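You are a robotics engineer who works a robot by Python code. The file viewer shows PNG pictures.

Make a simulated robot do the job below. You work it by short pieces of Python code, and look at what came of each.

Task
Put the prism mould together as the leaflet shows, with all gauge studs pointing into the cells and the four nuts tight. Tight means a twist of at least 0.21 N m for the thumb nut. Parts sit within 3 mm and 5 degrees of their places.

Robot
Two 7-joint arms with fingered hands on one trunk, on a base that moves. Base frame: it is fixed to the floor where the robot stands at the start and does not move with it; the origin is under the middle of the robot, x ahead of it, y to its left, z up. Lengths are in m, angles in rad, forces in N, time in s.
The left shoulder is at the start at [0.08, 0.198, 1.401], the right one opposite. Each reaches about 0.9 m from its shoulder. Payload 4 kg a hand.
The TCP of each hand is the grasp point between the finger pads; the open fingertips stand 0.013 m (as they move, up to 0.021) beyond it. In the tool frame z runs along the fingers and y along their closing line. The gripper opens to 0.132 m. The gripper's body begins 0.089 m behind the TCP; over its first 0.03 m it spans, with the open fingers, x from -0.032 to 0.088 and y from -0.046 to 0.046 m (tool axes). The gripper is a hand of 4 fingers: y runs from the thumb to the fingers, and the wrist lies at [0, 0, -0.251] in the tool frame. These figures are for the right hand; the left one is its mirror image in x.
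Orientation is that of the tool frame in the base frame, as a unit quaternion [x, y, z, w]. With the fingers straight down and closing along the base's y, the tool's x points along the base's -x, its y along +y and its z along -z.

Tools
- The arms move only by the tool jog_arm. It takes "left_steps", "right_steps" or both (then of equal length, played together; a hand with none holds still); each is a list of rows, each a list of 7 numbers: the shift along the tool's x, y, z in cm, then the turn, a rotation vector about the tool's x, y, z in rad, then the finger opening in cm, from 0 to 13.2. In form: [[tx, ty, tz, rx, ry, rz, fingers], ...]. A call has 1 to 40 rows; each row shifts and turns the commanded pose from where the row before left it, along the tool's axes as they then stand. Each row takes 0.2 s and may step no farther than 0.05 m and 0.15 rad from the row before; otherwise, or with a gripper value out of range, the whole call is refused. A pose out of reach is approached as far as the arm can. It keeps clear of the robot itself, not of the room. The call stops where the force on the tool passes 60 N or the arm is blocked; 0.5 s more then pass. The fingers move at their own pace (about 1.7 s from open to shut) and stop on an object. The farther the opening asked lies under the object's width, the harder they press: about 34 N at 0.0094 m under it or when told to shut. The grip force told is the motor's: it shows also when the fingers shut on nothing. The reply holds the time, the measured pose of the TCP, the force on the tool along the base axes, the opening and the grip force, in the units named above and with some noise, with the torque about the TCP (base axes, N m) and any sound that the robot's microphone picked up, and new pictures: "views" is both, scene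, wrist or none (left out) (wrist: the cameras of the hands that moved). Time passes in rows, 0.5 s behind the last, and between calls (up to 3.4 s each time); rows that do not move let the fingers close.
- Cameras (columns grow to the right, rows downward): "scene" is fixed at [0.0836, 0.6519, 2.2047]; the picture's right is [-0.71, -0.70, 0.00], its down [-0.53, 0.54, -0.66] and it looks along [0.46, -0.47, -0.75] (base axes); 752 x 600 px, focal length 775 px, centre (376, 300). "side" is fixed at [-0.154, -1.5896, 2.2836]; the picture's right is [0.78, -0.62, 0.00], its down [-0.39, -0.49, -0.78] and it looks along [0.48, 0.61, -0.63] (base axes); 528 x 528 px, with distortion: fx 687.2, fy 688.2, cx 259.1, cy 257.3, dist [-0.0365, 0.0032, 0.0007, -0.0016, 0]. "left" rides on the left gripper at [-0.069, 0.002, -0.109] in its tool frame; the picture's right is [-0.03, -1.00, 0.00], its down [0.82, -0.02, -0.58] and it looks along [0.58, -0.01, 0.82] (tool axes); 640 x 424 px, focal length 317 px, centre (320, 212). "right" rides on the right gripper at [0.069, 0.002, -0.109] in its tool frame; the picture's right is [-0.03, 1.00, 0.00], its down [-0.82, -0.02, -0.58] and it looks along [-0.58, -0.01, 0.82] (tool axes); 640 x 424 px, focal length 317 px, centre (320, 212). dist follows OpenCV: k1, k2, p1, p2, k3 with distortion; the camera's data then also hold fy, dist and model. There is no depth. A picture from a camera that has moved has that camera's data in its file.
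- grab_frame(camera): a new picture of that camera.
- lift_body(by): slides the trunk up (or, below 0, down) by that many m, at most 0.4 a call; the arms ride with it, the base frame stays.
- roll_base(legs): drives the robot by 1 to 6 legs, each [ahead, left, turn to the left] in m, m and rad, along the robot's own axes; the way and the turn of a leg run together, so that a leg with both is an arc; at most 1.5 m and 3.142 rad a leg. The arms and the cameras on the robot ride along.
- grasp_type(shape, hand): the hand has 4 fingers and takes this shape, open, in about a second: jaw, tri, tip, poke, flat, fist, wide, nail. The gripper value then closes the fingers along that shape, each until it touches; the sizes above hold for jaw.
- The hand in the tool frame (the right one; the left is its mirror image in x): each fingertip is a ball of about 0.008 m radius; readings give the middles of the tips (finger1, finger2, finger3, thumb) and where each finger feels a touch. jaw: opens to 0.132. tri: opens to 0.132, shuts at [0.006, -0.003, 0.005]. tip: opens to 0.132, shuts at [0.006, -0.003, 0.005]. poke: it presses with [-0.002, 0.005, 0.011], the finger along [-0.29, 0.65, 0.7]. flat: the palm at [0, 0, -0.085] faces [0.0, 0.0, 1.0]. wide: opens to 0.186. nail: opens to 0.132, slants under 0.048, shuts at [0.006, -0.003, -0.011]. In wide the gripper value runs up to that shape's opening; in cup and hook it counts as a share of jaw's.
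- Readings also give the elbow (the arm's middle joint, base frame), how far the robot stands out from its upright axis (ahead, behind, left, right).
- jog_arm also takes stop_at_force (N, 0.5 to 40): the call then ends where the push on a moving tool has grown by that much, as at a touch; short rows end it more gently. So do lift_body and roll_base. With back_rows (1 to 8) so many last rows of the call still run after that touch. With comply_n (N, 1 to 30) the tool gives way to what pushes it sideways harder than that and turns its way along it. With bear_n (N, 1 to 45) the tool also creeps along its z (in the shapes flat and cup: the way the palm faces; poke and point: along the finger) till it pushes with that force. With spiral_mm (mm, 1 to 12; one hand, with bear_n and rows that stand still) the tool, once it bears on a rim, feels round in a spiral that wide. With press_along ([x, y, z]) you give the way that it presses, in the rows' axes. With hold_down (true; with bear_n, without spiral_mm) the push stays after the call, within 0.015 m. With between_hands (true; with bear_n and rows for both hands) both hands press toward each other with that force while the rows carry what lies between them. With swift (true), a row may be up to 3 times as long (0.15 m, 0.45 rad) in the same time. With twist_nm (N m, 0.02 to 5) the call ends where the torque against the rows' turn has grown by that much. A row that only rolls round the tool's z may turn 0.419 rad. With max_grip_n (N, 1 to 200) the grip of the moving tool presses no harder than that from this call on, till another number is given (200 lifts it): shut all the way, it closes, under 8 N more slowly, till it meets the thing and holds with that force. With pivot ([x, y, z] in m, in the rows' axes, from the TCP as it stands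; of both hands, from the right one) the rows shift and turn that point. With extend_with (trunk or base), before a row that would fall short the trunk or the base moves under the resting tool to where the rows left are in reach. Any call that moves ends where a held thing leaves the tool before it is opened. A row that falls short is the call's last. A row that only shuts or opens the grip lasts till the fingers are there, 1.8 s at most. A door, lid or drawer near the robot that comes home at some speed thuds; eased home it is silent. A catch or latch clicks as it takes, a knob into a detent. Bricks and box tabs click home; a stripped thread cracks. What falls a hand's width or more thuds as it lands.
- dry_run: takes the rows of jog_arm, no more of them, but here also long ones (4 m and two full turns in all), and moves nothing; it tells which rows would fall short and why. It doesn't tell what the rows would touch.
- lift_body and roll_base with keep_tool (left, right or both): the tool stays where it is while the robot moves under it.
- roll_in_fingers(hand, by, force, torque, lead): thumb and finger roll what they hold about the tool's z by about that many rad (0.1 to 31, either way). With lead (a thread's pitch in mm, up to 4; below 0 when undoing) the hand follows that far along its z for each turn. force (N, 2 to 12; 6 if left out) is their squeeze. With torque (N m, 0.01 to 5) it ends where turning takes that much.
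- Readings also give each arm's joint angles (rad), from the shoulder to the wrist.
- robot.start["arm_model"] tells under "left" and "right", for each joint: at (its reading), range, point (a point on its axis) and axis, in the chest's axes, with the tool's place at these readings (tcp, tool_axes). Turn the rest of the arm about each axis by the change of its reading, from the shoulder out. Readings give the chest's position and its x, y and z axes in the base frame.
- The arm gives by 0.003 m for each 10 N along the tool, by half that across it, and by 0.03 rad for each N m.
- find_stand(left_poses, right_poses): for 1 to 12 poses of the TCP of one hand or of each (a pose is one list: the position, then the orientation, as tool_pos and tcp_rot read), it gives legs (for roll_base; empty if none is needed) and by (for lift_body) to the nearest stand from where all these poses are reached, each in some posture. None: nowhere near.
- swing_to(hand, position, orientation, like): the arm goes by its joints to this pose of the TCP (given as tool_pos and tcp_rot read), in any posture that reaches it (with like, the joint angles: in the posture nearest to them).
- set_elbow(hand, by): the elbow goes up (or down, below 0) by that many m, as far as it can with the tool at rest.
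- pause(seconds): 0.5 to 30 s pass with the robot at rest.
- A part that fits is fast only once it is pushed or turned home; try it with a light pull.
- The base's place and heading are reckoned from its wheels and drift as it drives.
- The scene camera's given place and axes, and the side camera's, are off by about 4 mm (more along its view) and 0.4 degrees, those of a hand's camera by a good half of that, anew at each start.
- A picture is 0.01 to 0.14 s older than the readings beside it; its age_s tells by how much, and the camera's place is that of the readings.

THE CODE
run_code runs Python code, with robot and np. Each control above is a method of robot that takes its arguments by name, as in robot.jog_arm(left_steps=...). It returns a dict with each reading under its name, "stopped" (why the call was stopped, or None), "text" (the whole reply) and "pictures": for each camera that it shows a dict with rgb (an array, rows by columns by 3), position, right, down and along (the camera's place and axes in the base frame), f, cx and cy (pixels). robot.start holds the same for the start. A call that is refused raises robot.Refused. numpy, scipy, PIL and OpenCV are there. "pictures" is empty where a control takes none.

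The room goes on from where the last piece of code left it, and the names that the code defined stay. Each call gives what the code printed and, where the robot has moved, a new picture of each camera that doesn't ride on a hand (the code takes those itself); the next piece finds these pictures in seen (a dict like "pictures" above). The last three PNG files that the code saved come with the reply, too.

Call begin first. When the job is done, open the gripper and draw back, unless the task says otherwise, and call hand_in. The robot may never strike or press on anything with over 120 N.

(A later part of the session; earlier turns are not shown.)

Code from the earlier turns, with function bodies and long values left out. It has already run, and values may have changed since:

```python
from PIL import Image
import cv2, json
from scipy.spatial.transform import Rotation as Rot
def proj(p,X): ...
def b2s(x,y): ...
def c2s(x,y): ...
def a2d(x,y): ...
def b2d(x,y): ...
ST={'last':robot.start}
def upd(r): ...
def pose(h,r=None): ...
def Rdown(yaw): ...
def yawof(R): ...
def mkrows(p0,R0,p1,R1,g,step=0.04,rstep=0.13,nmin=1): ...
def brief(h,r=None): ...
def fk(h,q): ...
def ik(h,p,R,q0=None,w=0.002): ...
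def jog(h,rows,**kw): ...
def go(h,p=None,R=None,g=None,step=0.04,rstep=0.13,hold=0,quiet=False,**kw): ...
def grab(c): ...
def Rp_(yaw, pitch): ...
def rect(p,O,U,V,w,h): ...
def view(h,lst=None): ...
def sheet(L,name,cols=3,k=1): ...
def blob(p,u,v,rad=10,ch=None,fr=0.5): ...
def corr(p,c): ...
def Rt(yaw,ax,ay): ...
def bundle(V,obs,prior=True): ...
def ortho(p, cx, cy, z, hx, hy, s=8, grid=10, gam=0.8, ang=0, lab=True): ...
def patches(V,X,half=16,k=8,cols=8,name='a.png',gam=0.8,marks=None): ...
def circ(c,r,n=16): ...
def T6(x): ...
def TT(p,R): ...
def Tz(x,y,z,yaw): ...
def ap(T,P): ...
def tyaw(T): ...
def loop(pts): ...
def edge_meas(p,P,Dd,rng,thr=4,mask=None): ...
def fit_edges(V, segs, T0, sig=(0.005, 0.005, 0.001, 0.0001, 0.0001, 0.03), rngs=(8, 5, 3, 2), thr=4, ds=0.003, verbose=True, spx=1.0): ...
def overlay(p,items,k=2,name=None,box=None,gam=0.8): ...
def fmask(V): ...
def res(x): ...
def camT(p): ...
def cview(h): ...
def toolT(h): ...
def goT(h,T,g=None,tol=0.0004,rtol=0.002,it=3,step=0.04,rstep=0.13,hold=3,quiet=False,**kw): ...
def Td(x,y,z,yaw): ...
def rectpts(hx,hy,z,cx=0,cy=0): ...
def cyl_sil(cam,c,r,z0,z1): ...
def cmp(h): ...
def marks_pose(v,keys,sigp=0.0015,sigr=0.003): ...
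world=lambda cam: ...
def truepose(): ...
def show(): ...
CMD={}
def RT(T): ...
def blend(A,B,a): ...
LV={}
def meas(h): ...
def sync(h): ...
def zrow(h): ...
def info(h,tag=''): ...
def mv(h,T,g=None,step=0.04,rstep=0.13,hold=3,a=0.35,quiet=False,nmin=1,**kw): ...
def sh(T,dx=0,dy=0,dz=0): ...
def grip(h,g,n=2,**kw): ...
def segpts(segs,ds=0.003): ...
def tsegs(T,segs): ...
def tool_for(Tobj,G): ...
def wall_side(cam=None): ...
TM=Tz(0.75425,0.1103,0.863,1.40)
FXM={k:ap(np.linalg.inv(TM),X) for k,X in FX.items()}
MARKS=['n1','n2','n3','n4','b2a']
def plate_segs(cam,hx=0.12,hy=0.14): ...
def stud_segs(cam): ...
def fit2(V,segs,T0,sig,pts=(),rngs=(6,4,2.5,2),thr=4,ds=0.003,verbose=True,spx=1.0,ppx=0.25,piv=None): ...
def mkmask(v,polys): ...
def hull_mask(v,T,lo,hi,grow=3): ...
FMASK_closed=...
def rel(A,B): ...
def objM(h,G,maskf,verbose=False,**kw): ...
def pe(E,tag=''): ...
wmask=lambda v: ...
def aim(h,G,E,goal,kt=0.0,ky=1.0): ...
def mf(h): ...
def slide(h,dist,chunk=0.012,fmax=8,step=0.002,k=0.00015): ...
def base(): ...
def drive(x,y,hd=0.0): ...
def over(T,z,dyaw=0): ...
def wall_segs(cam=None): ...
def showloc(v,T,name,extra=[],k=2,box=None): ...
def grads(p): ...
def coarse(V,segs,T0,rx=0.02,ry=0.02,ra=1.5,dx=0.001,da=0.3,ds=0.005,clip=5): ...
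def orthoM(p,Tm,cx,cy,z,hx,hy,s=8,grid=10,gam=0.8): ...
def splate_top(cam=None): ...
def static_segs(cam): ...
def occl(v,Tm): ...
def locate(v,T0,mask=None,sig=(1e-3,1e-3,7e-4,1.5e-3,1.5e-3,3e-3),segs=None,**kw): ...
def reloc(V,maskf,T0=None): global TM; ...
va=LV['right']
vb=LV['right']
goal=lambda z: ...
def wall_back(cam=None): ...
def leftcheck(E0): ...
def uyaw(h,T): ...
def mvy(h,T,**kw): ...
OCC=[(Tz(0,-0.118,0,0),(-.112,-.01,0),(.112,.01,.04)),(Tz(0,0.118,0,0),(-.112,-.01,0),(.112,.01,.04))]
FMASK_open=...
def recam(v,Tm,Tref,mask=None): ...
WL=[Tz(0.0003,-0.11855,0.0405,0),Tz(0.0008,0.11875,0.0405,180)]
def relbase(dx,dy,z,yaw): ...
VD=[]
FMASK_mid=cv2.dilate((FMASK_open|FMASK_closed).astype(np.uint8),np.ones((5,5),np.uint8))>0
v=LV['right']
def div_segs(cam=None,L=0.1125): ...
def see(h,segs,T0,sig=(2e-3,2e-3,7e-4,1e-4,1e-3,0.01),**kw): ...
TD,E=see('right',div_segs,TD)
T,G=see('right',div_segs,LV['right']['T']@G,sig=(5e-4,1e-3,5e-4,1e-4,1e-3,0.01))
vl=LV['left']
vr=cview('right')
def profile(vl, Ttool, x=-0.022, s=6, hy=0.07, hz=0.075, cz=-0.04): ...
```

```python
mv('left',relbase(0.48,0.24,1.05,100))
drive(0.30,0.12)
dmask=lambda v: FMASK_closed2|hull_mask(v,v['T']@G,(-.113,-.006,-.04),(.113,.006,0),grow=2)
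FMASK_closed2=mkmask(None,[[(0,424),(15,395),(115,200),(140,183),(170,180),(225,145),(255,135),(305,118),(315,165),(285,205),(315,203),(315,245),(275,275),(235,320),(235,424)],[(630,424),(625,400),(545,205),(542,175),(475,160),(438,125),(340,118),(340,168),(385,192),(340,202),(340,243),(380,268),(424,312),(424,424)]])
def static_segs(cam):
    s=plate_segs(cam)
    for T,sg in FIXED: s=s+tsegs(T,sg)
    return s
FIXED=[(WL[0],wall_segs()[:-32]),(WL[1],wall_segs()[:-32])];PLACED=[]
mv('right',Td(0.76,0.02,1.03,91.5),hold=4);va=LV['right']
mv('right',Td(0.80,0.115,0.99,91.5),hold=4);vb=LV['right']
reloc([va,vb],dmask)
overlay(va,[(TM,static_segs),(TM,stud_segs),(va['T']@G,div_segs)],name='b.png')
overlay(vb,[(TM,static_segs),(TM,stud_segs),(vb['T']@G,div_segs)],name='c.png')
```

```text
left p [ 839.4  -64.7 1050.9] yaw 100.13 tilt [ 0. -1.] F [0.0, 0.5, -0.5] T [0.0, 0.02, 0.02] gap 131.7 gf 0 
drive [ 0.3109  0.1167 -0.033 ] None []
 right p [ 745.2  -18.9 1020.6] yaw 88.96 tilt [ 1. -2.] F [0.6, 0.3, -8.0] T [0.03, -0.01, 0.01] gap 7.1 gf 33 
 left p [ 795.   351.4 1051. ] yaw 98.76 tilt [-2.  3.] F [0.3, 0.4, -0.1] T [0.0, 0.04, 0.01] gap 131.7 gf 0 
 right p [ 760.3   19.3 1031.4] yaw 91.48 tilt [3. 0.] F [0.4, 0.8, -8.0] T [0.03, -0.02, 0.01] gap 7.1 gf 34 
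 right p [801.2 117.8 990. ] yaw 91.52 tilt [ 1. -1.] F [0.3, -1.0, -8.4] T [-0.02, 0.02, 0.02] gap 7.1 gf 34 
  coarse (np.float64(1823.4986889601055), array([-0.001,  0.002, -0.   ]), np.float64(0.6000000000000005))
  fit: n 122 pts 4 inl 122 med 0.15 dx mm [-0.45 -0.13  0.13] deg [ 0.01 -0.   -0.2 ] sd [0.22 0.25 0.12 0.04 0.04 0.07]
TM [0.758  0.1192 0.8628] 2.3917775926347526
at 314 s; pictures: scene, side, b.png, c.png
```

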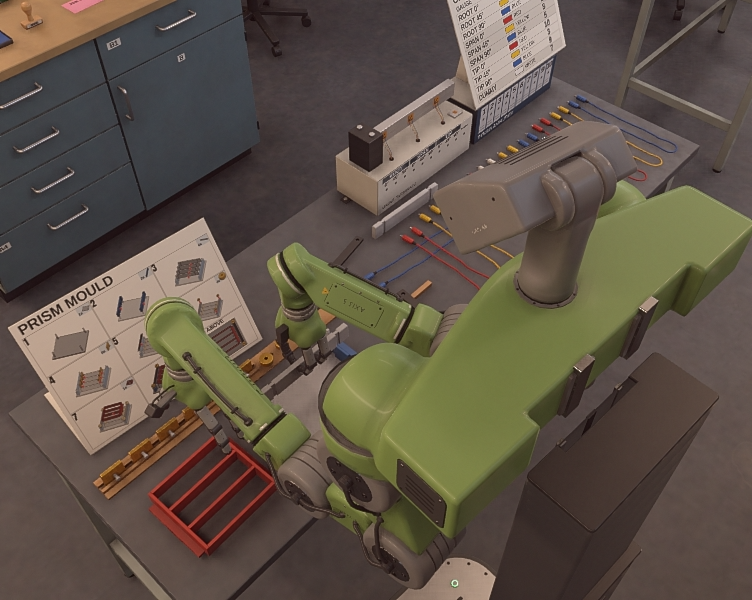

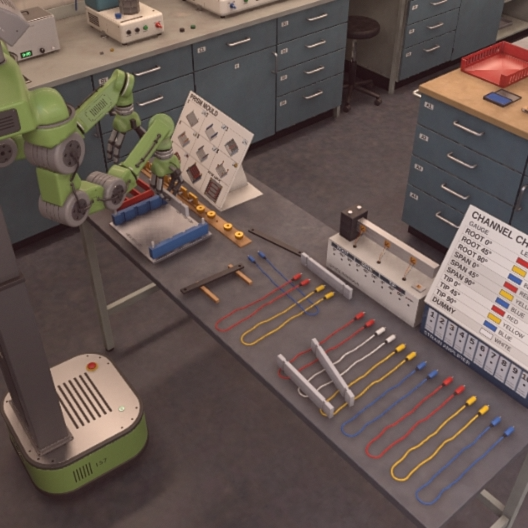

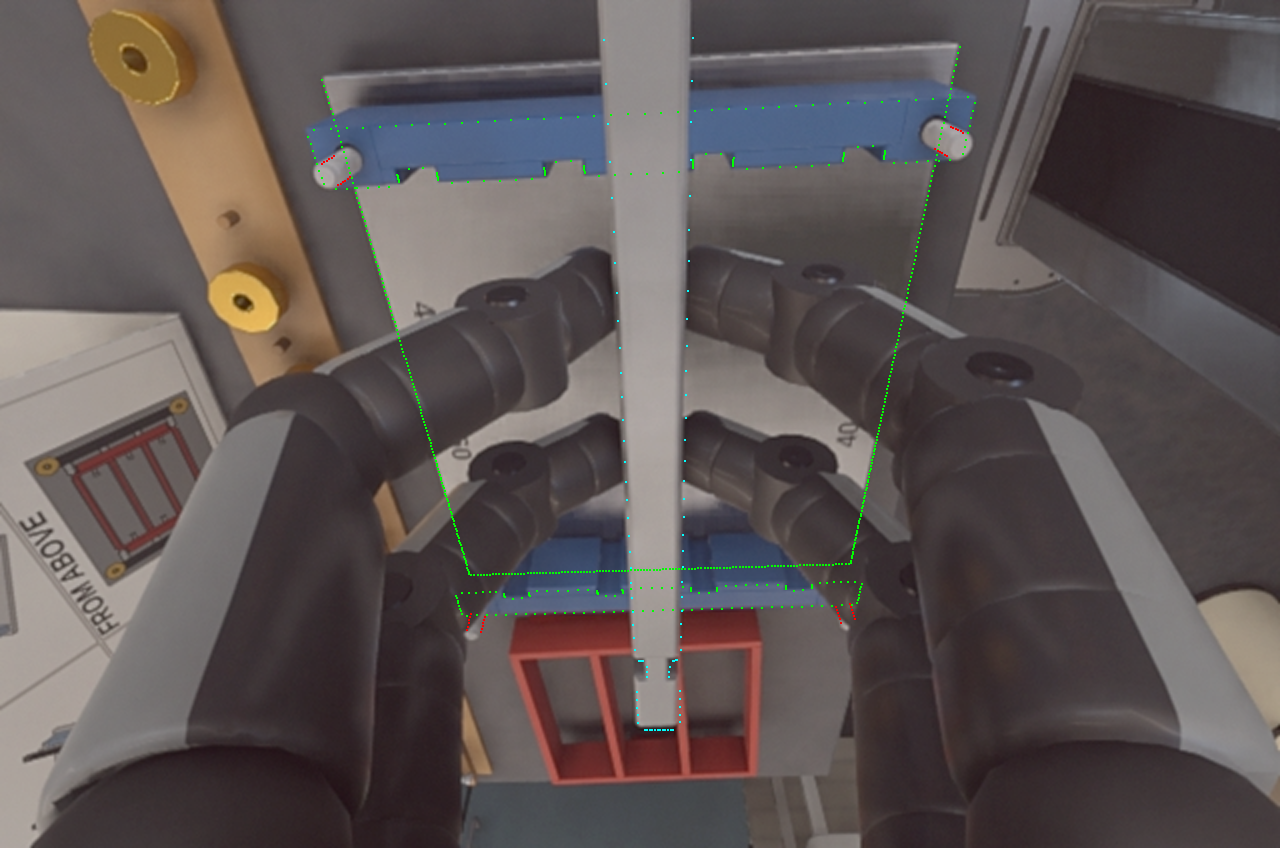

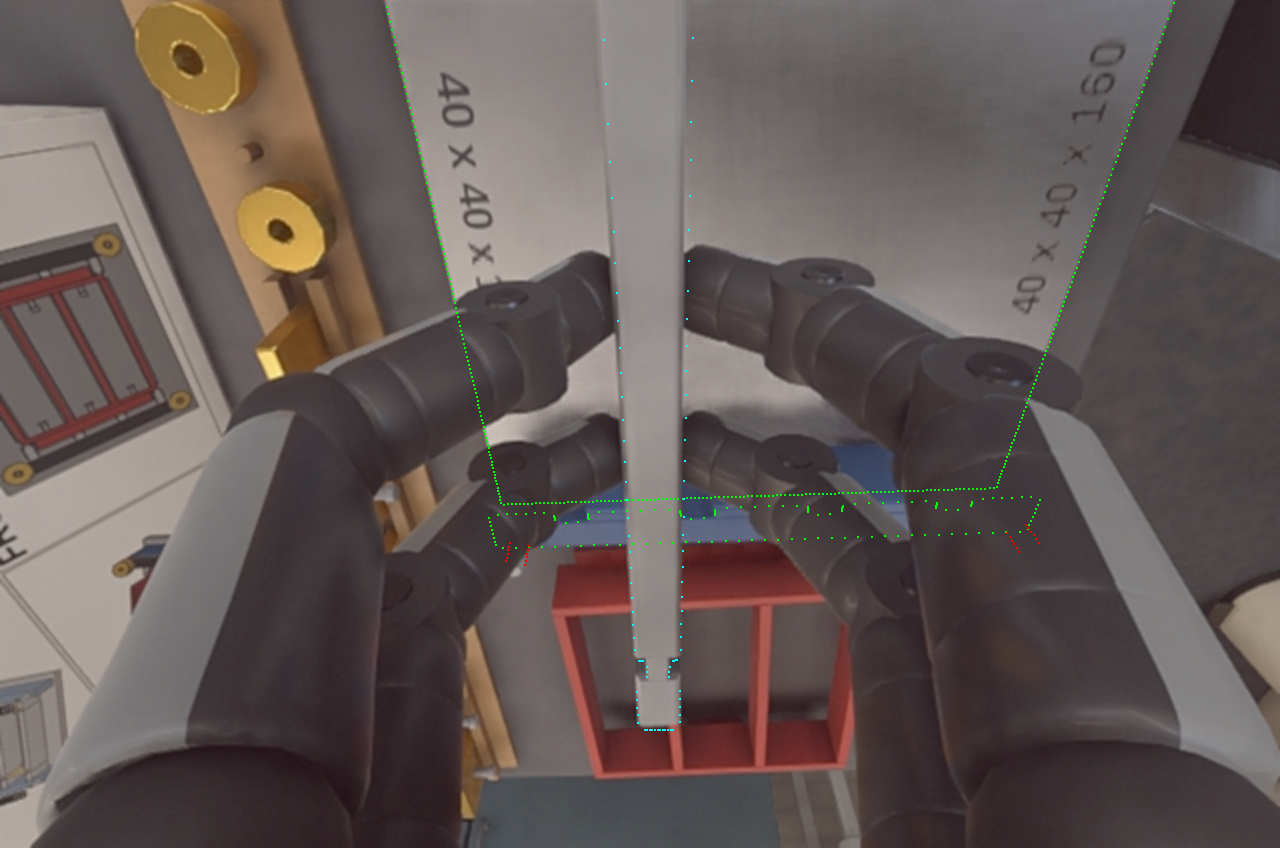

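```python
FMASK_L=mkmask(None,[[(0,424),(20,390),(35,220),(32,195),(72,165),(75,145),(120,118),(158,125),(160,160),(148,200),(180,200),(180,240),(175,300),(205,380),(435,380),(465,280),(458,210),(490,205),(484,135),(530,126),(570,150),(600,215),(612,390),(640,424)]])
def slotT(i,z): 
    x=[0.078,0.026,-0.026,-0.078][i];return Tz(x+0.00055,0.0001,z,90-0.12)
def div_vis(cam):
    s=div_segs()
    for sx in(1,-1):
        if cam[0]*sx>0.12:
            s+=[((sx*.1125,sy*.0059,-.002),(sx*.1125,sy*.0059,-.036),12) for sy in(1,-1)]
    return s
def hand_mask(v,T,hy=0.05):
    return hull_mask(v,T,(-.029,-hy,-.1),(.029,hy,.013),grow=2)|hull_mask(v,T,(-.04,-.05,-.3),(.1,.05,-.085),grow=2)
def both(G,segs,box,rmask,sig=(2e-3,1.5e-3,2e-3,3e-3,1e-2,1e-2),name='a.png',rngs=(5,3,2),verbose=False,k=1.5):
    vr=cview('right');vl=cview('left');O=vr['T']@G
    mr=rmask|hull_mask(vr,O,*box,grow=2);ml=FMASK_L|hull_mask(vl,O,*box,grow=3)|hand_mask(vl,vr['T'])
    Tr=locate2(vr,TM,mr,verbose=verbose);Tl=locate2(vl,TM,ml,sig=(1.5e-3,1.5e-3,1e-3,2e-3,2e-3,4e-3),verbose=verbose)
    wr=recam(vr,Tr,TM,None);wl=recam(vl,Tl,TM,FMASK_L|hand_mask(vl,vr['T']))
    Ttool=TM@np.linalg.inv(Tr)@vr['T']
    O=fit2([wr,wl],segs,Ttool@G,sig,rngs=rngs,verbose=verbose)
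    if name: Image.fromarray(np.hstack([overlay(w,[(TM,static_segs),(O,segs)],k=k*1.5,box=(100,0,540,424)) for w in(wr,wl)])).save(name)
    return np.linalg.inv(TM)@O,np.linalg.inv(Ttool)@O
def locate2(v,T0,mask,sig=(1e-3,1e-3,7e-4,1.5e-3,1.5e-3,3e-3),verbose=False,rngs=(5,3,2)):
    # plate edges are hidden by the placed parts; the parts' own top edges are not
    w1=dict(v,mask=mask|occl(v,T0),kind=0);w2=dict(v,mask=mask,kind=1)
    return fit3([w1,w2],[plate_segs,sum([tsegs(T,sg) for T,sg in FIXED],[])],T0,sig,[[FXM[k] for k in MARKS],[]],rngs=rngs,verbose=verbose,piv=v['position'])
def fit3(V,SG,T0,sig,PT,rngs=(6,4,2.5,2),thr=4,ds=0.003,verbose=True,spx=1.0,ppx=0.25,piv=None):
    x=np.zeros(6);sig=np.array(sig);Pv=np.eye(4)
    if piv is not None: Pv[:3,3]=ap(np.linalg.inv(T0),piv)
    Pi=np.linalg.inv(Pv);TX=lambda x:T0@Pv@T6(x)@Pi
    for rng in rngs:
        T=TX(x);M=[];Q=[]
        for p,segs,pts in zip(V,SG,PT):
            sg=segs(ap(np.linalg.inv(T),p['position'])) if callable(segs) else segs
            P,Dd=segpts(sg,ds)
            if len(P):
                q,n,ok=edge_meas(p,ap(T,P),Dd@T[:3,:3].T,rng,thr)
                if ok.any():M.append((p,P[ok],q[ok],n[ok],np.full(ok.sum(),spx)))
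            for X in pts:
                if (ap(T,X)-p['position'])@p['along']<0.03: continue
                u,w=proj(p,ap(T,X))[0]
                if not(12<u<628 and 12<w<412):continue
                if p.get('mask') is not None and p['mask'][int(w),int(u)]: continue
                b=blob(p,u,w,rad=10,fr=0.6)
                if b and np.hypot(b[0]-u,b[1]-w)<rng+1 and 1.8<b[2]<9:
                    M.append((p,np.array([X,X]),np.array([b[:2],b[:2]]),np.eye(2),np.full(2,ppx)));Q.append(1)
        if not M: print('  no features');return T0
        def f(x):
            T=TX(x);return np.concatenate([((proj(p,ap(T,P))-q)*n).sum(1) for p,P,q,n,_ in M])
        sp=np.concatenate([m[4] for m in M])
        for it in range(8):
            e=f(x);J=np.stack([(f(x+np.eye(6)[i]*1e-5)-e)/1e-5 for i in range(6)],1)
            sc=max(0.4,rng/4)*(3 if it<2 else 1);w=1/(1+(e/sc)**2)/sp**2
            H=J.T@(J*w[:,None])+np.diag(1/sig**2);x=x-np.linalg.solve(H,J.T@(w*e)+x/sig**2)
    e=f(x)
    if verbose: print('  fit: n',len(e),'pts',len(Q),'inl',int((abs(e)<0.7).sum()),'med %.2f'%np.median(abs(e)),'dx mm',(x[:3]*1000).round(2),'deg',np.degrees(x[3:]).round(2),'sd',(np.sqrt(np.diag(np.linalg.inv(H)))*[1e3,1e3,1e3,57.3,57.3,57.3]).round(2))
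    return TX(x)
DBOX=((-.113,-.006,-.04),(.113,.006,0))
mv('right',tool_for(TM@slotT(0,0.11),G),step=0.02)
mv('right',tool_for(TM@slotT(0,0.089),G),step=0.005,stop_at_force=4)
mv('left',TM@Td(0.06,0.20,0.125,90),hold=5)
E,G=both(G,div_vis,DBOX,FMASK_closed2,verbose=True);pe(np.linalg.inv(slotT(0,0))@E,'err');print(G)
```

```text
right p [837.6 124.5 965.1] yaw 92.43 tilt [-2.  5.] F [0.1, 0.7, -8.4] T [-0.02, 0.02, 0.01] gap 7.1 gf 34 
 right p [835.  120.6 945.4] yaw 92.49 tilt [-1.  3.] F [0.4, 0.7, -8.1] T [0.02, -0.02, 0.04] gap 7.2 gf 34 
 left p [811.  321.6 986.8] yaw 92.45 tilt [-0. -2.] F [-0.7, 0.7, -0.6] T [0.03, 0.01, 0.05] gap 131.7 gf 0 
  fit: n 99 pts 1 inl 94 med 0.12 dx mm [-1.41 -1.54  0.78] deg [0.01 0.03 0.01] sd [0.29 0.28 0.24 0.07 0.06 0.06]
  fit: n 178 pts 2 inl 154 med 0.16 dx mm [-0.52 -1.63  0.37] deg [-0.09 -0.02 -0.11] sd [0.43 0.29 0.48 0.07 0.07 0.06]
  fit: n 152 pts 0 inl 108 med 0.23 dx mm [ 0.94 -0.75 -1.03] deg [0.01 0.42 0.03] sd [0.19 0.06 0.51 0.16 0.29 0.06]
err [-0.12 -0.27 86.92] [-0.03  0.43  0.  ]
[[-0.9999 -0.0042 -0.0091 -0.0002]
 [-0.0042  1.      0.0004 -0.0001]
 [ 0.0091  0.0004 -1.     -0.005 ]
 [ 0.      0.      0.      1.    ]]
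at 320 s; pictures: scene, side, a.png
```

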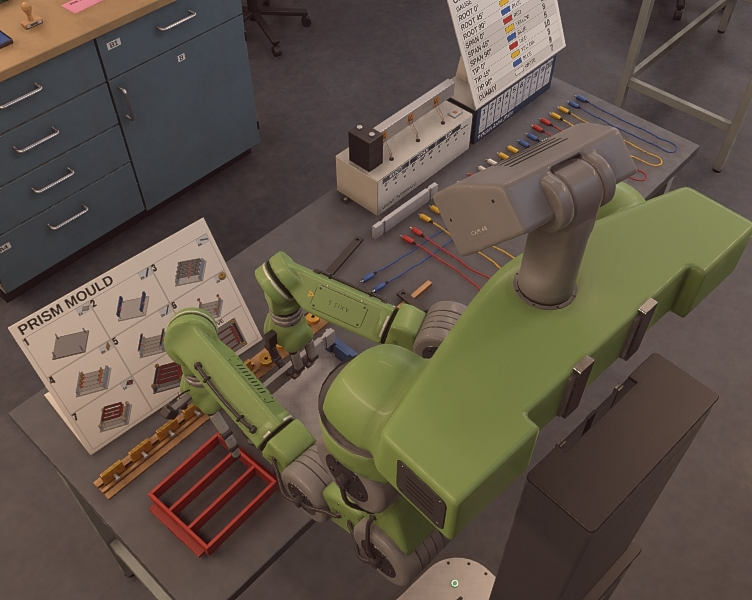

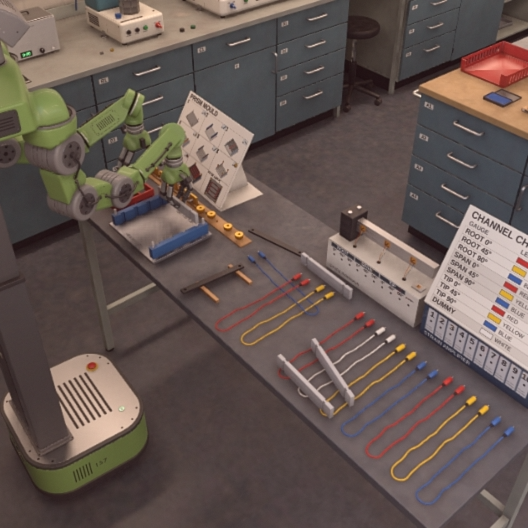

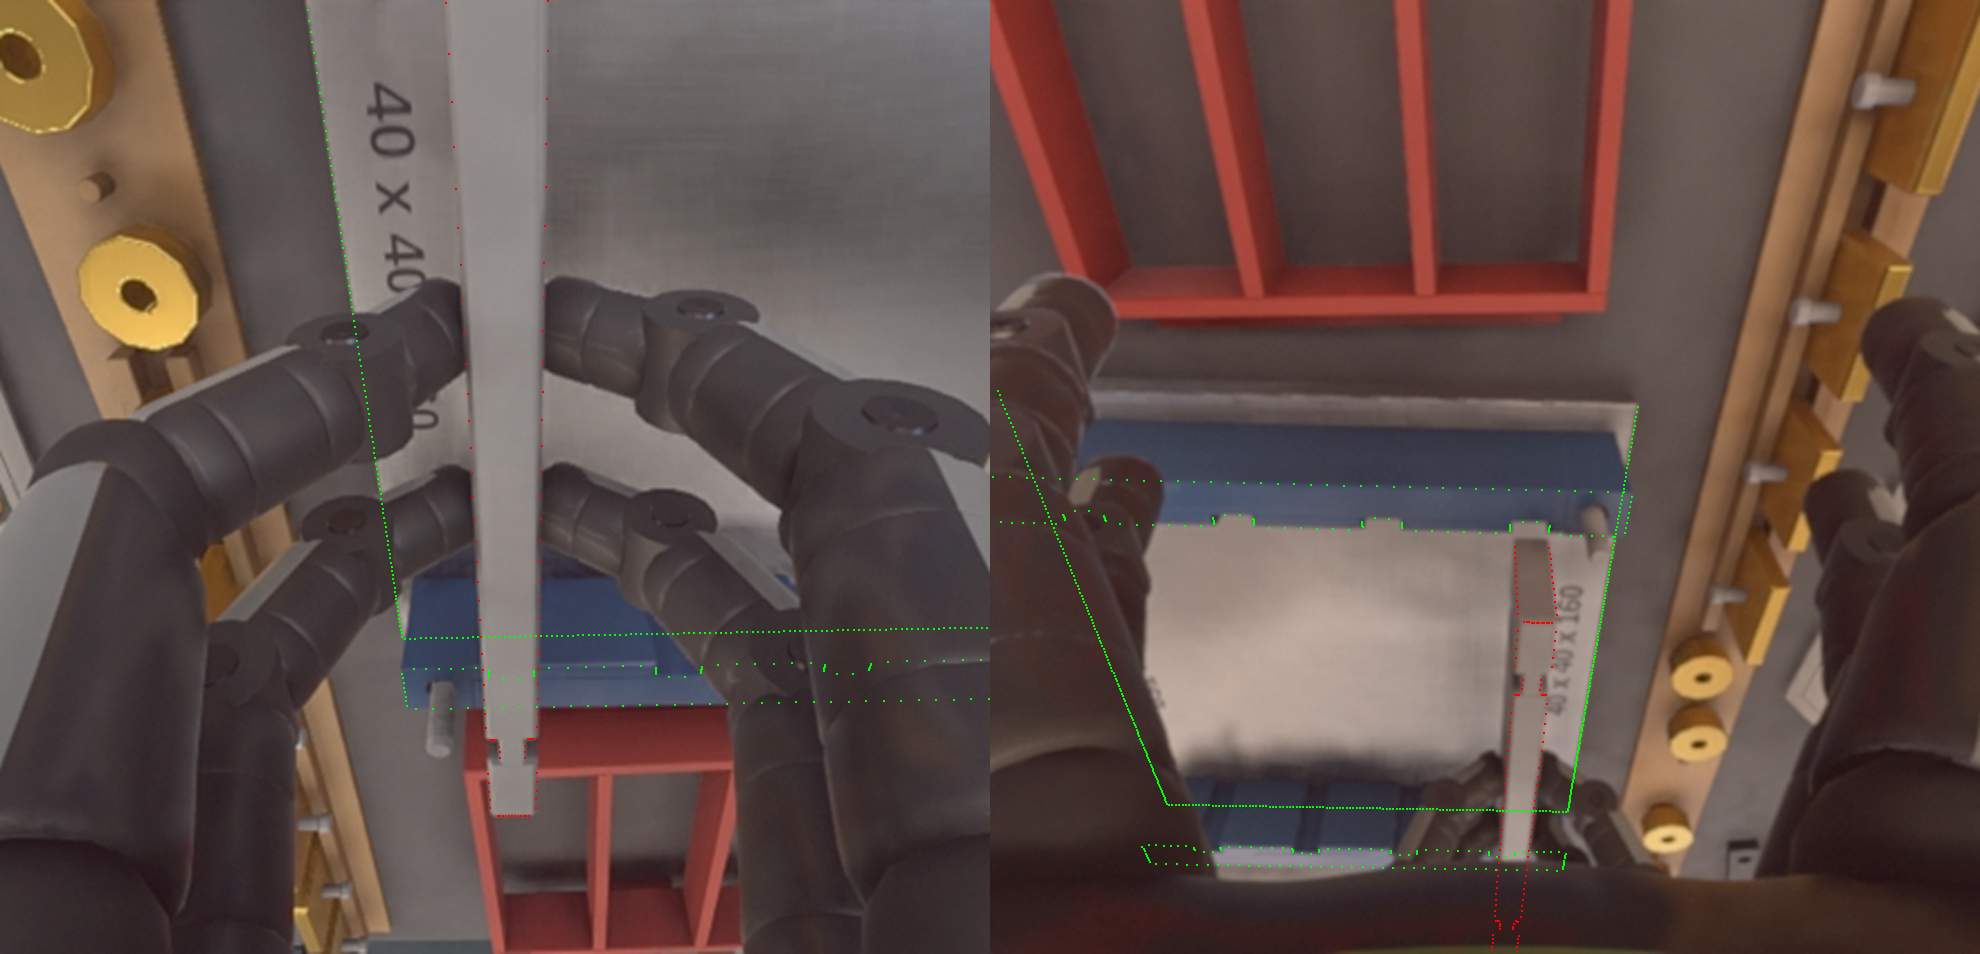

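```python
mv('right',aim('right',G,E,slotT(0,0.083),kt=0.0,ky=0.5),step=0.002,a=0,stop_at_force=5)
E,G=both(G,div_vis,DBOX,FMASK_closed2,sig=(1e-3,1e-3,1e-3,2e-3,4e-3,1e-2));pe(np.linalg.inv(slotT(0,0))@E,'err')
r=mv('right',aim('right',G,E,slotT(0,0.070),kt=0.0,ky=0.5),step=0.002,a=0,stop_at_force=5);print(mf('right'))
E,G=both(G,div_vis,DBOX,FMASK_closed2,sig=(1e-3,1e-3,1e-3,2e-3,4e-3,1e-2));pe(np.linalg.inv(slotT(0,0))@E,'err')
```

```text
right p [836.  122.7 940.8] yaw 92.51 tilt [-2.  3.] F [0.8, 0.1, -7.4] T [0.01, 0.03, -0.03] gap 7.2 gf 33 
err [ 0.65 -0.39 83.86] [0.06 0.51 0.05]
 right p [835.7 120.7 927.7] yaw 92.49 tilt [-2.  4.] F [-0.5, 0.5, -7.5] T [-0.02, 0.0, 0.03] gap 7.2 gf 34 
[ 0.57  0.54 -8.13]
err [ 0.39  0.21 70.41] [ 0.04  0.28 -0.09]
at 323 s; pictures: scene, side, a.png
```

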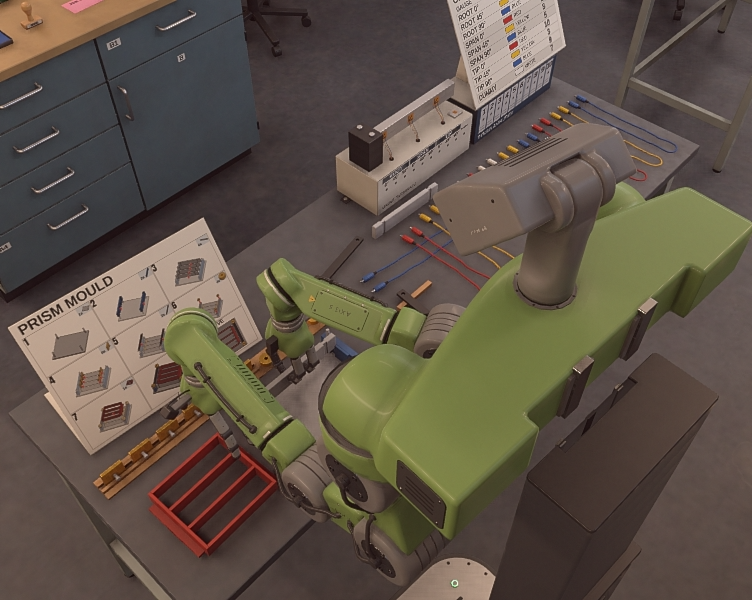

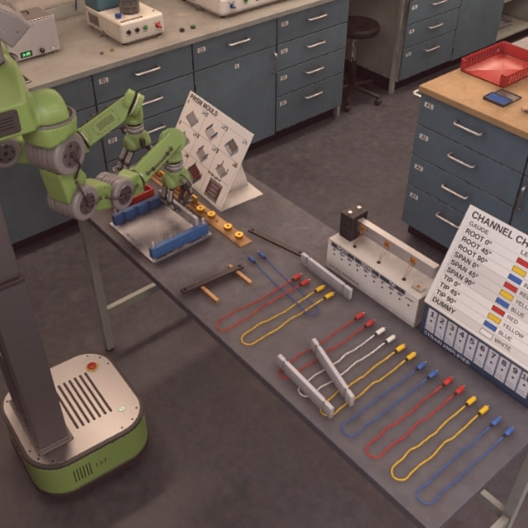

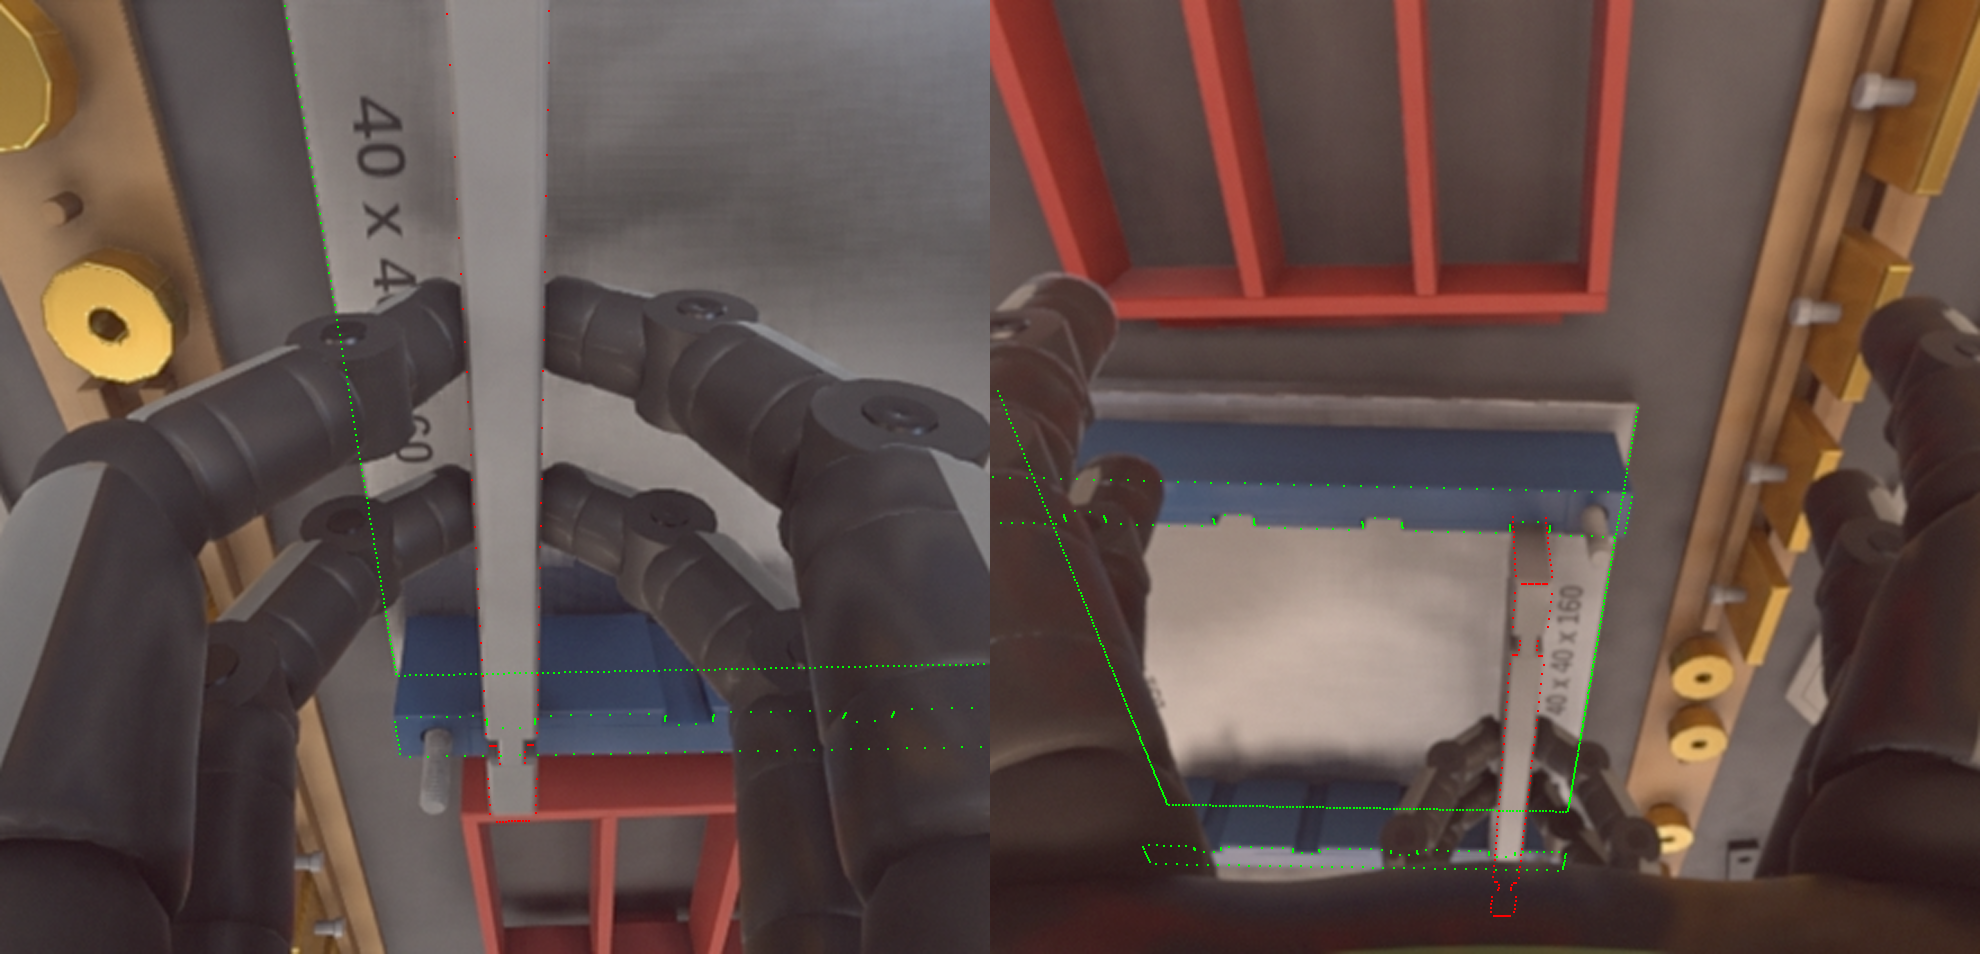

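```python
st=slide('right',0.036,fmax=7)
mv('right',sh(CMD['right'],0,0,-0.0025),a=0,hold=4);print(mf('right'))
grip('right',0.026,n=2)
mv('right',sh(CMD['right'],dz=0.09),step=0.015)
def survey(poses,items,h='right',g=0.132,name='a.png',sig=(2e-3,2e-3,1.5e-3,1e-4,2e-3,0.01)):
    W=[]
    for p,y in poses:
        mvy(h,TM@Td(*p,y),g=g,hold=4,quiet=True);v=LV[h];W.append(recam(v,locate2(v,TM,FMASK_open),TM,FMASK_open))
    out=[]
    for T0,segs in items:
        T=np.linalg.inv(TM)@fit2(W,segs,TM@T0,sig,rngs=(4,3,2));pe(np.linalg.inv(T0)@T,'rel');out.append(T)
    if name: sheet([overlay(w,[(TM,static_segs)]+[(TM@T,s[1]) for T,s in zip(out,items)],k=1.5) for w in W],name,cols=2)
    return out,W
mv('left',relbase(0.48,0.28,1.05,100))
OCC.append((slotT(0,0.04),*DBOX))
out,W=survey([((0.05,-0.07,0.15),90),((0.06,0.0,0.13),0)],[(slotT(0,0.040),div_segs)])
```

```text
right p [835.  121.2 914.7] yaw 92.50 tilt [-1.  3.] F [-1.0, -0.5, -8.1] T [-0.03, -0.01, 0.0] gap 7.2 gf 34 
 right p [835.7 120.4 903.8] yaw 92.50 tilt [-2.  4.] F [2.1, 0.5, -7.2] T [-0.02, -0.04, -0.04] gap 7.2 gf 34 
  >> stopped in row 6 (right hand): the force on the tool changed by as much as was asked; the commanded pose now lies on the row's line, as far along as the tool got
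 right p [836.3 120.6 897.5] yaw 92.48 tilt [-3.  9.] F [0.3, 0.0, -5.7] T [0.06, 0.0, 0.01] gap 7.2 gf 34 stopped in row 6 (right hand): the force on the tool changed by as much as was asked; the commanded pose now lies on the row's line, as far along as the tool got
 right p [836.4 120.6 897.3] yaw 92.48 tilt [-2.  8.] F [-1.5, 0.1, 0.5] T [0.11, 0.0, 0.0] gap 8.0 gf 34 
[-2.17  0.62  0.5 ]
grip right p [834.4 120.8 898.6] yaw 92.48 tilt [-1.  8.] F [-0.4, 0.7, 0.4] T [0.02, 0.02, -0.03] gap 25.6 gf 0 
 right p [835.8 121.  984.5] yaw 92.48 tilt [-1.  8.] F [-0.4, 0.0, 0.7] T [-0.03, 0.02, -0.01] gap 25.5 gf 0 
 left p [ 800.   381.8 1049.5] yaw 98.10 tilt [-1. -3.] F [0.3, 0.6, -0.1] T [-0.05, 0.0, -0.01] gap 131.7 gf 0 
  fit: n 250 pts 0 inl 186 med 0.41 dx mm [-0.86  0.48  0.34] deg [ 0.   -0.03 -0.08] sd [0.12 0.11 0.25 0.01 0.09 0.07]
rel [-0.86  0.48  0.34] [ 0.   -0.03 -0.08]
at 341 s; pictures: scene, side, a.png
```

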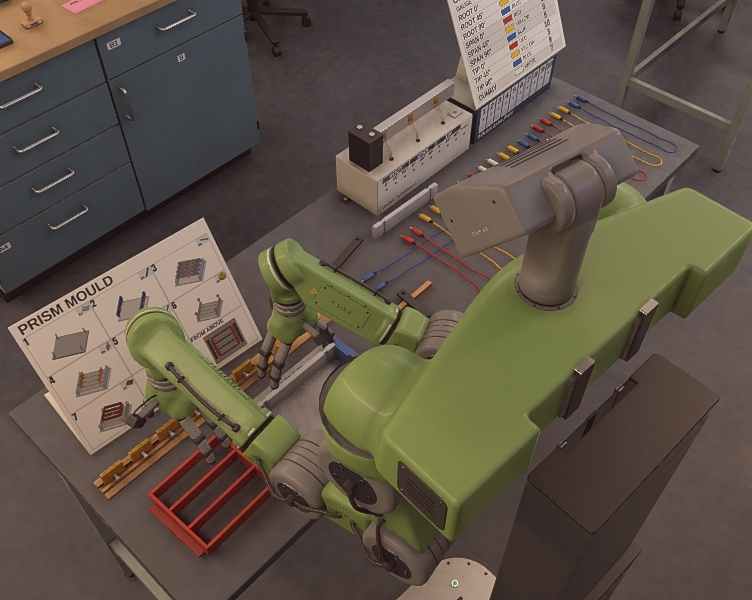

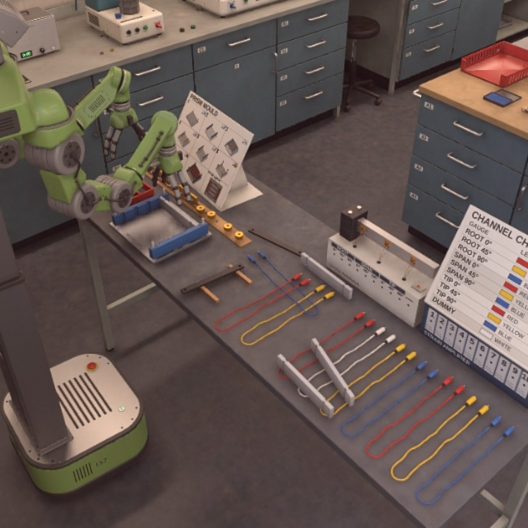

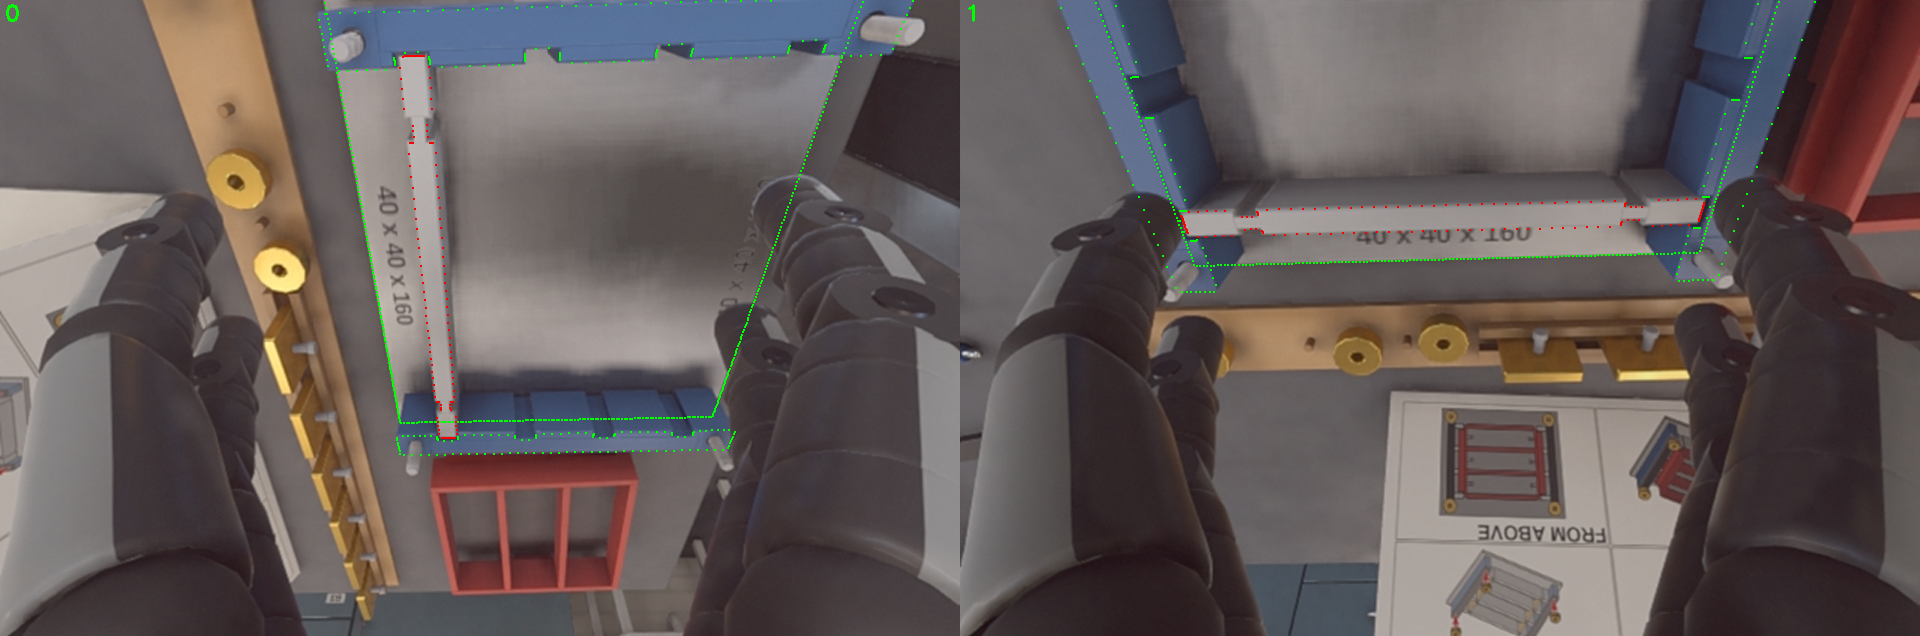

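```python
DV=[out[0]];FIXED.append((out[0],div_segs()))
mv('right',relbase(0.46,-0.18,1.03,75),g=0.09)
drive(0.29,-0.54)
def find(h,T0,segs,views,g=0.09,name='a.png',sig=(2e-3,2e-3,1e-3,1e-4,1e-3,0.01),rx=0.025,ra=3):
    V=[]
    for T in views:
        mvy(h,T,g=g,hold=4,quiet=True);V.append(dict(LV[h],mask=FMASK_mid))
    T=coarse(V,segs,T0,rx=rx,ry=rx,ra=ra,da=0.5);T=fit2(V,segs,T,sig,rngs=(4,3,2));print(T[:3,3],tyaw(T))
    if name: sheet([overlay(v,[(T,segs)],k=1.5) for v in V],name,cols=2)
    return T,V
T0=Tz(0.783,-0.729,0.8895,74)
TD,V=find('right',T0,div_segs,[T0@Td(-0.06,0,0.135,0),T0@Td(0.0,0.0,0.13,-80)])
```

```text
right p [ 763.9  -78.5 1030.8] yaw 73.19 tilt [ 1. -1.] F [0.1, 0.5, -0.6] T [-0.01, 0.01, 0.03] gap 89.2 gf 0 
drive [ 0.304  -0.5383  0.021 ] None []
 right p [ 769.1 -715.5 1031.3] yaw 76.07 tilt [ 2. -2.] F [0.2, -0.1, 0.4] T [0.01, 0.01, -0.02] gap 89.2 gf 0 
 left p [ 782.8 -254.6 1049.7] yaw 101.06 tilt [-1. -1.] F [0.3, 0.3, 0.7] T [-0.02, 0.01, 0.0] gap 131.7 gf 0 
  coarse (np.float64(1092.5915132035445), array([ 0.004, -0.003,  0.   ]), np.float64(2.0))
  fit: n 233 pts 0 inl 218 med 0.23 dx mm [-0.68 -0.47  0.38] deg [ 0.   -0.03 -0.21] sd [0.12 0.08 0.23 0.01 0.05 0.06]
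[ 0.7873 -0.7268  0.8899] 75.78844158940286
at 355 s; pictures: scene, side, a.png
```

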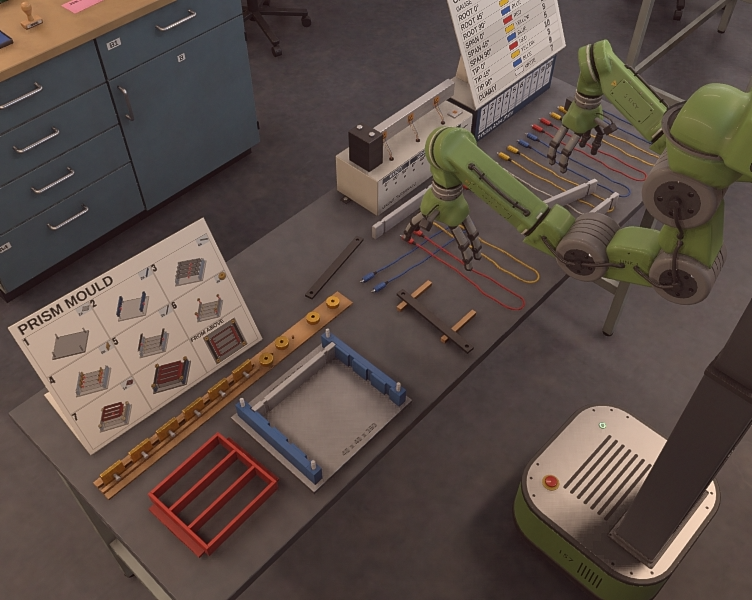

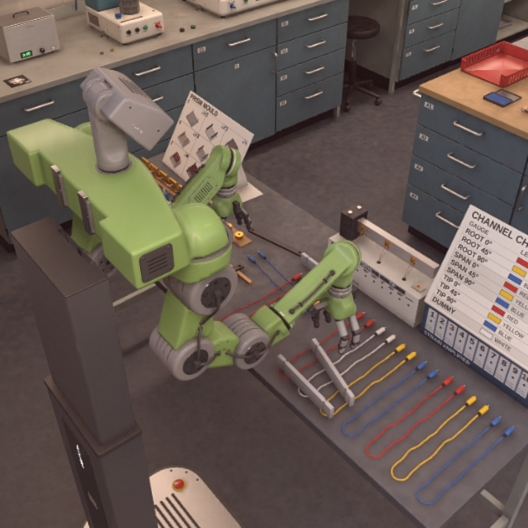

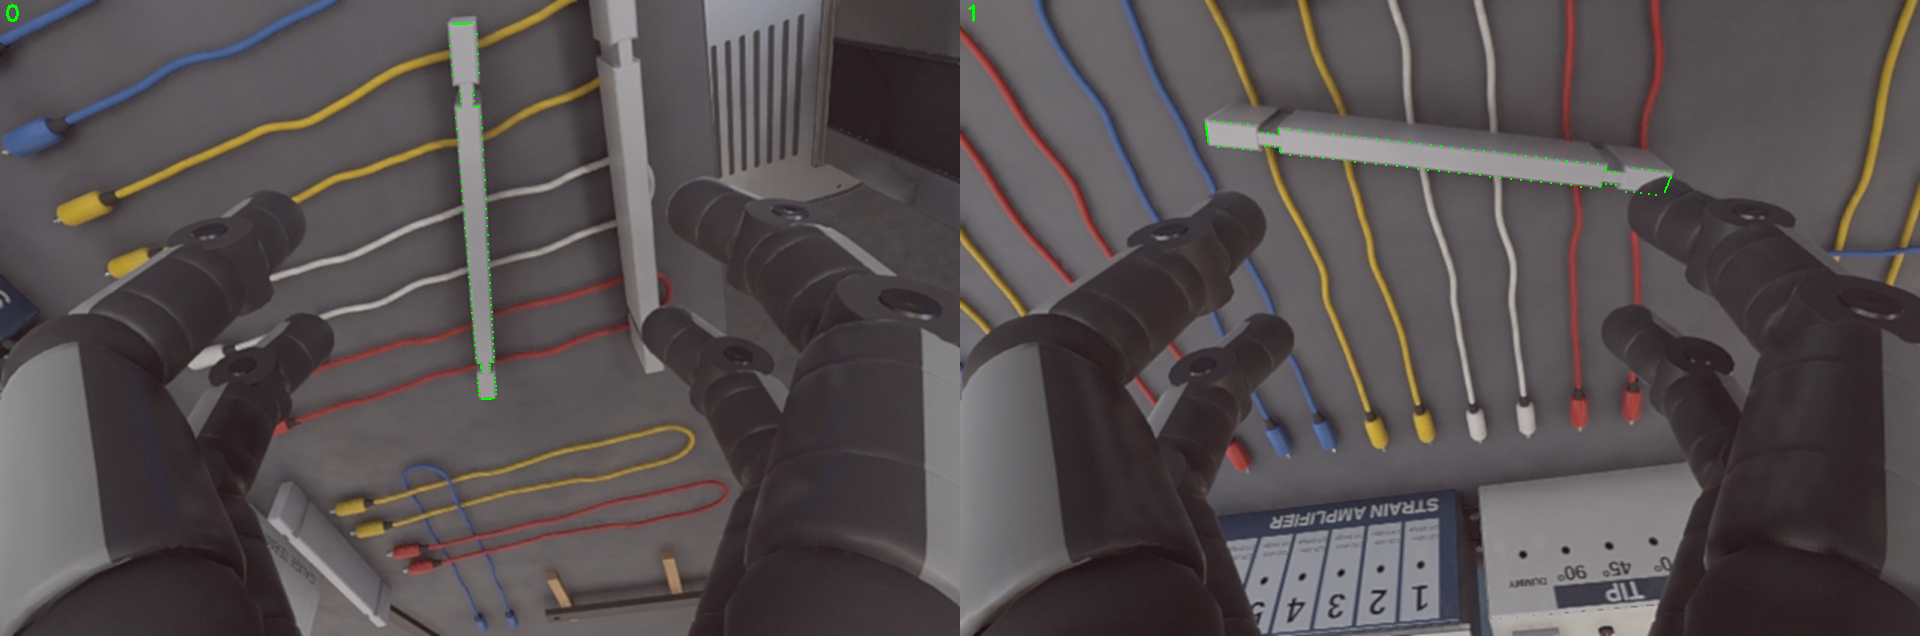

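```python
def pick_div(TD,zg=0.8835):
    mv('right',over(TD,0.95),g=0.036,quiet=True)
    mv('right',over(TD,0.915),quiet=True);TD,E=see('right',div_segs,TD,sig=(7e-4,2e-3,7e-4,1e-4,1e-3,0.01))
    assert abs(E[1,3])<0.005
    r=mv('right',over(TD,0.897),step=0.008,stop_at_force=6,quiet=True);TD,E=see('right',div_segs,TD,sig=(7e-4,2e-3,7e-4,1e-4,1e-3,0.01));assert not r['stopped']
    r=mv('right',over(TD,zg),step=0.006,stop_at_force=6);TD,E=see('right',div_segs,TD,sig=(7e-4,2e-3,7e-4,1e-4,1e-3,0.01));assert not r['stopped']
    grip('right',0.016,n=1);grip('right',0.0,n=3);T,G=see('right',div_segs,TD,sig=(7e-4,2e-3,1e-3,1e-4,1e-3,0.01))
    mv('right',sh(CMD['right'],dz=0.015),step=0.005,hold=3)
    assert mf('right')[2]<-6
    mv('right',sh(CMD['right'],dz=0.12),step=0.02,hold=3);T,G=see('right',div_segs,LV['right']['T']@G,sig=(5e-4,1e-3,1e-3,1e-4,3e-3,0.01))
    return G
def to_mould_div(G,i):
    mv('right',relbase(0.45,-0.12,1.02,91),step=0.03,rstep=0.1)
    drive(0.30,0.12)
    mv('right',TM@Td(0.0,-0.095,0.165,90),hold=4,step=0.025,quiet=True);va=LV['right']
    mv('right',TM@Td(0.0,-0.03,0.14,90),hold=4,step=0.025,quiet=True);vb=LV['right']
    T,G=see('right',div_segs,vb['T']@G,sig=(5e-4,1e-3,1e-3,1e-4,5e-3,0.01))
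    reloc([va,vb],dmask)
    overlay(va,[(TM,static_segs),(TM,stud_segs),(va['T']@G,div_segs)],name='b.png')
    return G
G=pick_div(TD)
G=to_mould_div(G,1)
```

```text
in tool [-1.28 -1.19 25.52] yaw 0.07
  in tool [0.98 1.18 6.01] yaw 0.08
 right p [ 787.8 -726.9  882.4] yaw 75.76 tilt [-1. -2.] F [-0.2, 0.8, 0.9] T [0.03, -0.02, -0.03] gap 35.5 gf 0 
  in tool [ 0.37 -0.25 -7.22] yaw 0.10
grip right p [ 787.8 -726.9  882.4] yaw 75.77 tilt [-1. -2.] F [-0.2, -0.1, -0.3] T [0.0, 0.01, -0.01] gap 16.3 gf 0 
grip right p [ 787.5 -726.7  881.7] yaw 75.80 tilt [-2.  0.] F [-1.0, 0.4, -2.3] T [-0.08, 0.02, 0.04] gap 8.9 gf 34 
  in tool [ 0.07 -0.03 -8.44] yaw -0.20
 right p [ 788.3 -726.3  895.3] yaw 75.84 tilt [4. 2.] F [-0.1, 0.3, -8.0] T [0.05, 0.0, -0.01] gap 8.9 gf 34 
 right p [ 789.  -725.6 1017.8] yaw 75.85 tilt [3. 2.] F [-0.3, 0.7, -9.6] T [0.01, -0.01, -0.01] gap 8.9 gf 34 
  in tool [ 0.02 -0.06 -8.26] yaw -0.26
 right p [ 756.2 -650.4 1022.5] yaw 92.21 tilt [-6.  3.] F [-0.1, 0.3, -7.5] T [0.01, -0.03, 0.04] gap 8.9 gf 33 
drive [0.3057 0.1172 0.001 ] None []
 right p [ 757.9   -3.2 1023.2] yaw 91.17 tilt [-1.  0.] F [0.2, -0.8, -7.6] T [-0.02, 0.03, -0.03] gap 8.9 gf 34 
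 left p [ 792.9  391.4 1049.5] yaw 99.84 tilt [-0. -2.] F [0.5, 0.7, -0.2] T [0.0, -0.01, -0.01] gap 131.7 gf 0 
  in tool [ 0.   -0.18 -7.93] yaw -0.17
  coarse (np.float64(2385.9035157865933), array([-0.004,  0.007, -0.   ]), np.float64(0.30000000000000027))
  fit: n 126 pts 4 inl 92 med 0.49 dx mm [ 0.5   1.12 -0.07] deg [ 0.01  0.   -0.44] sd [0.25 0.37 0.16 0.04 0.04 0.1 ]
TM [0.755  0.1273 0.8627] 2.256184162846206
at 380 s; pictures: scene, side, b.png
```

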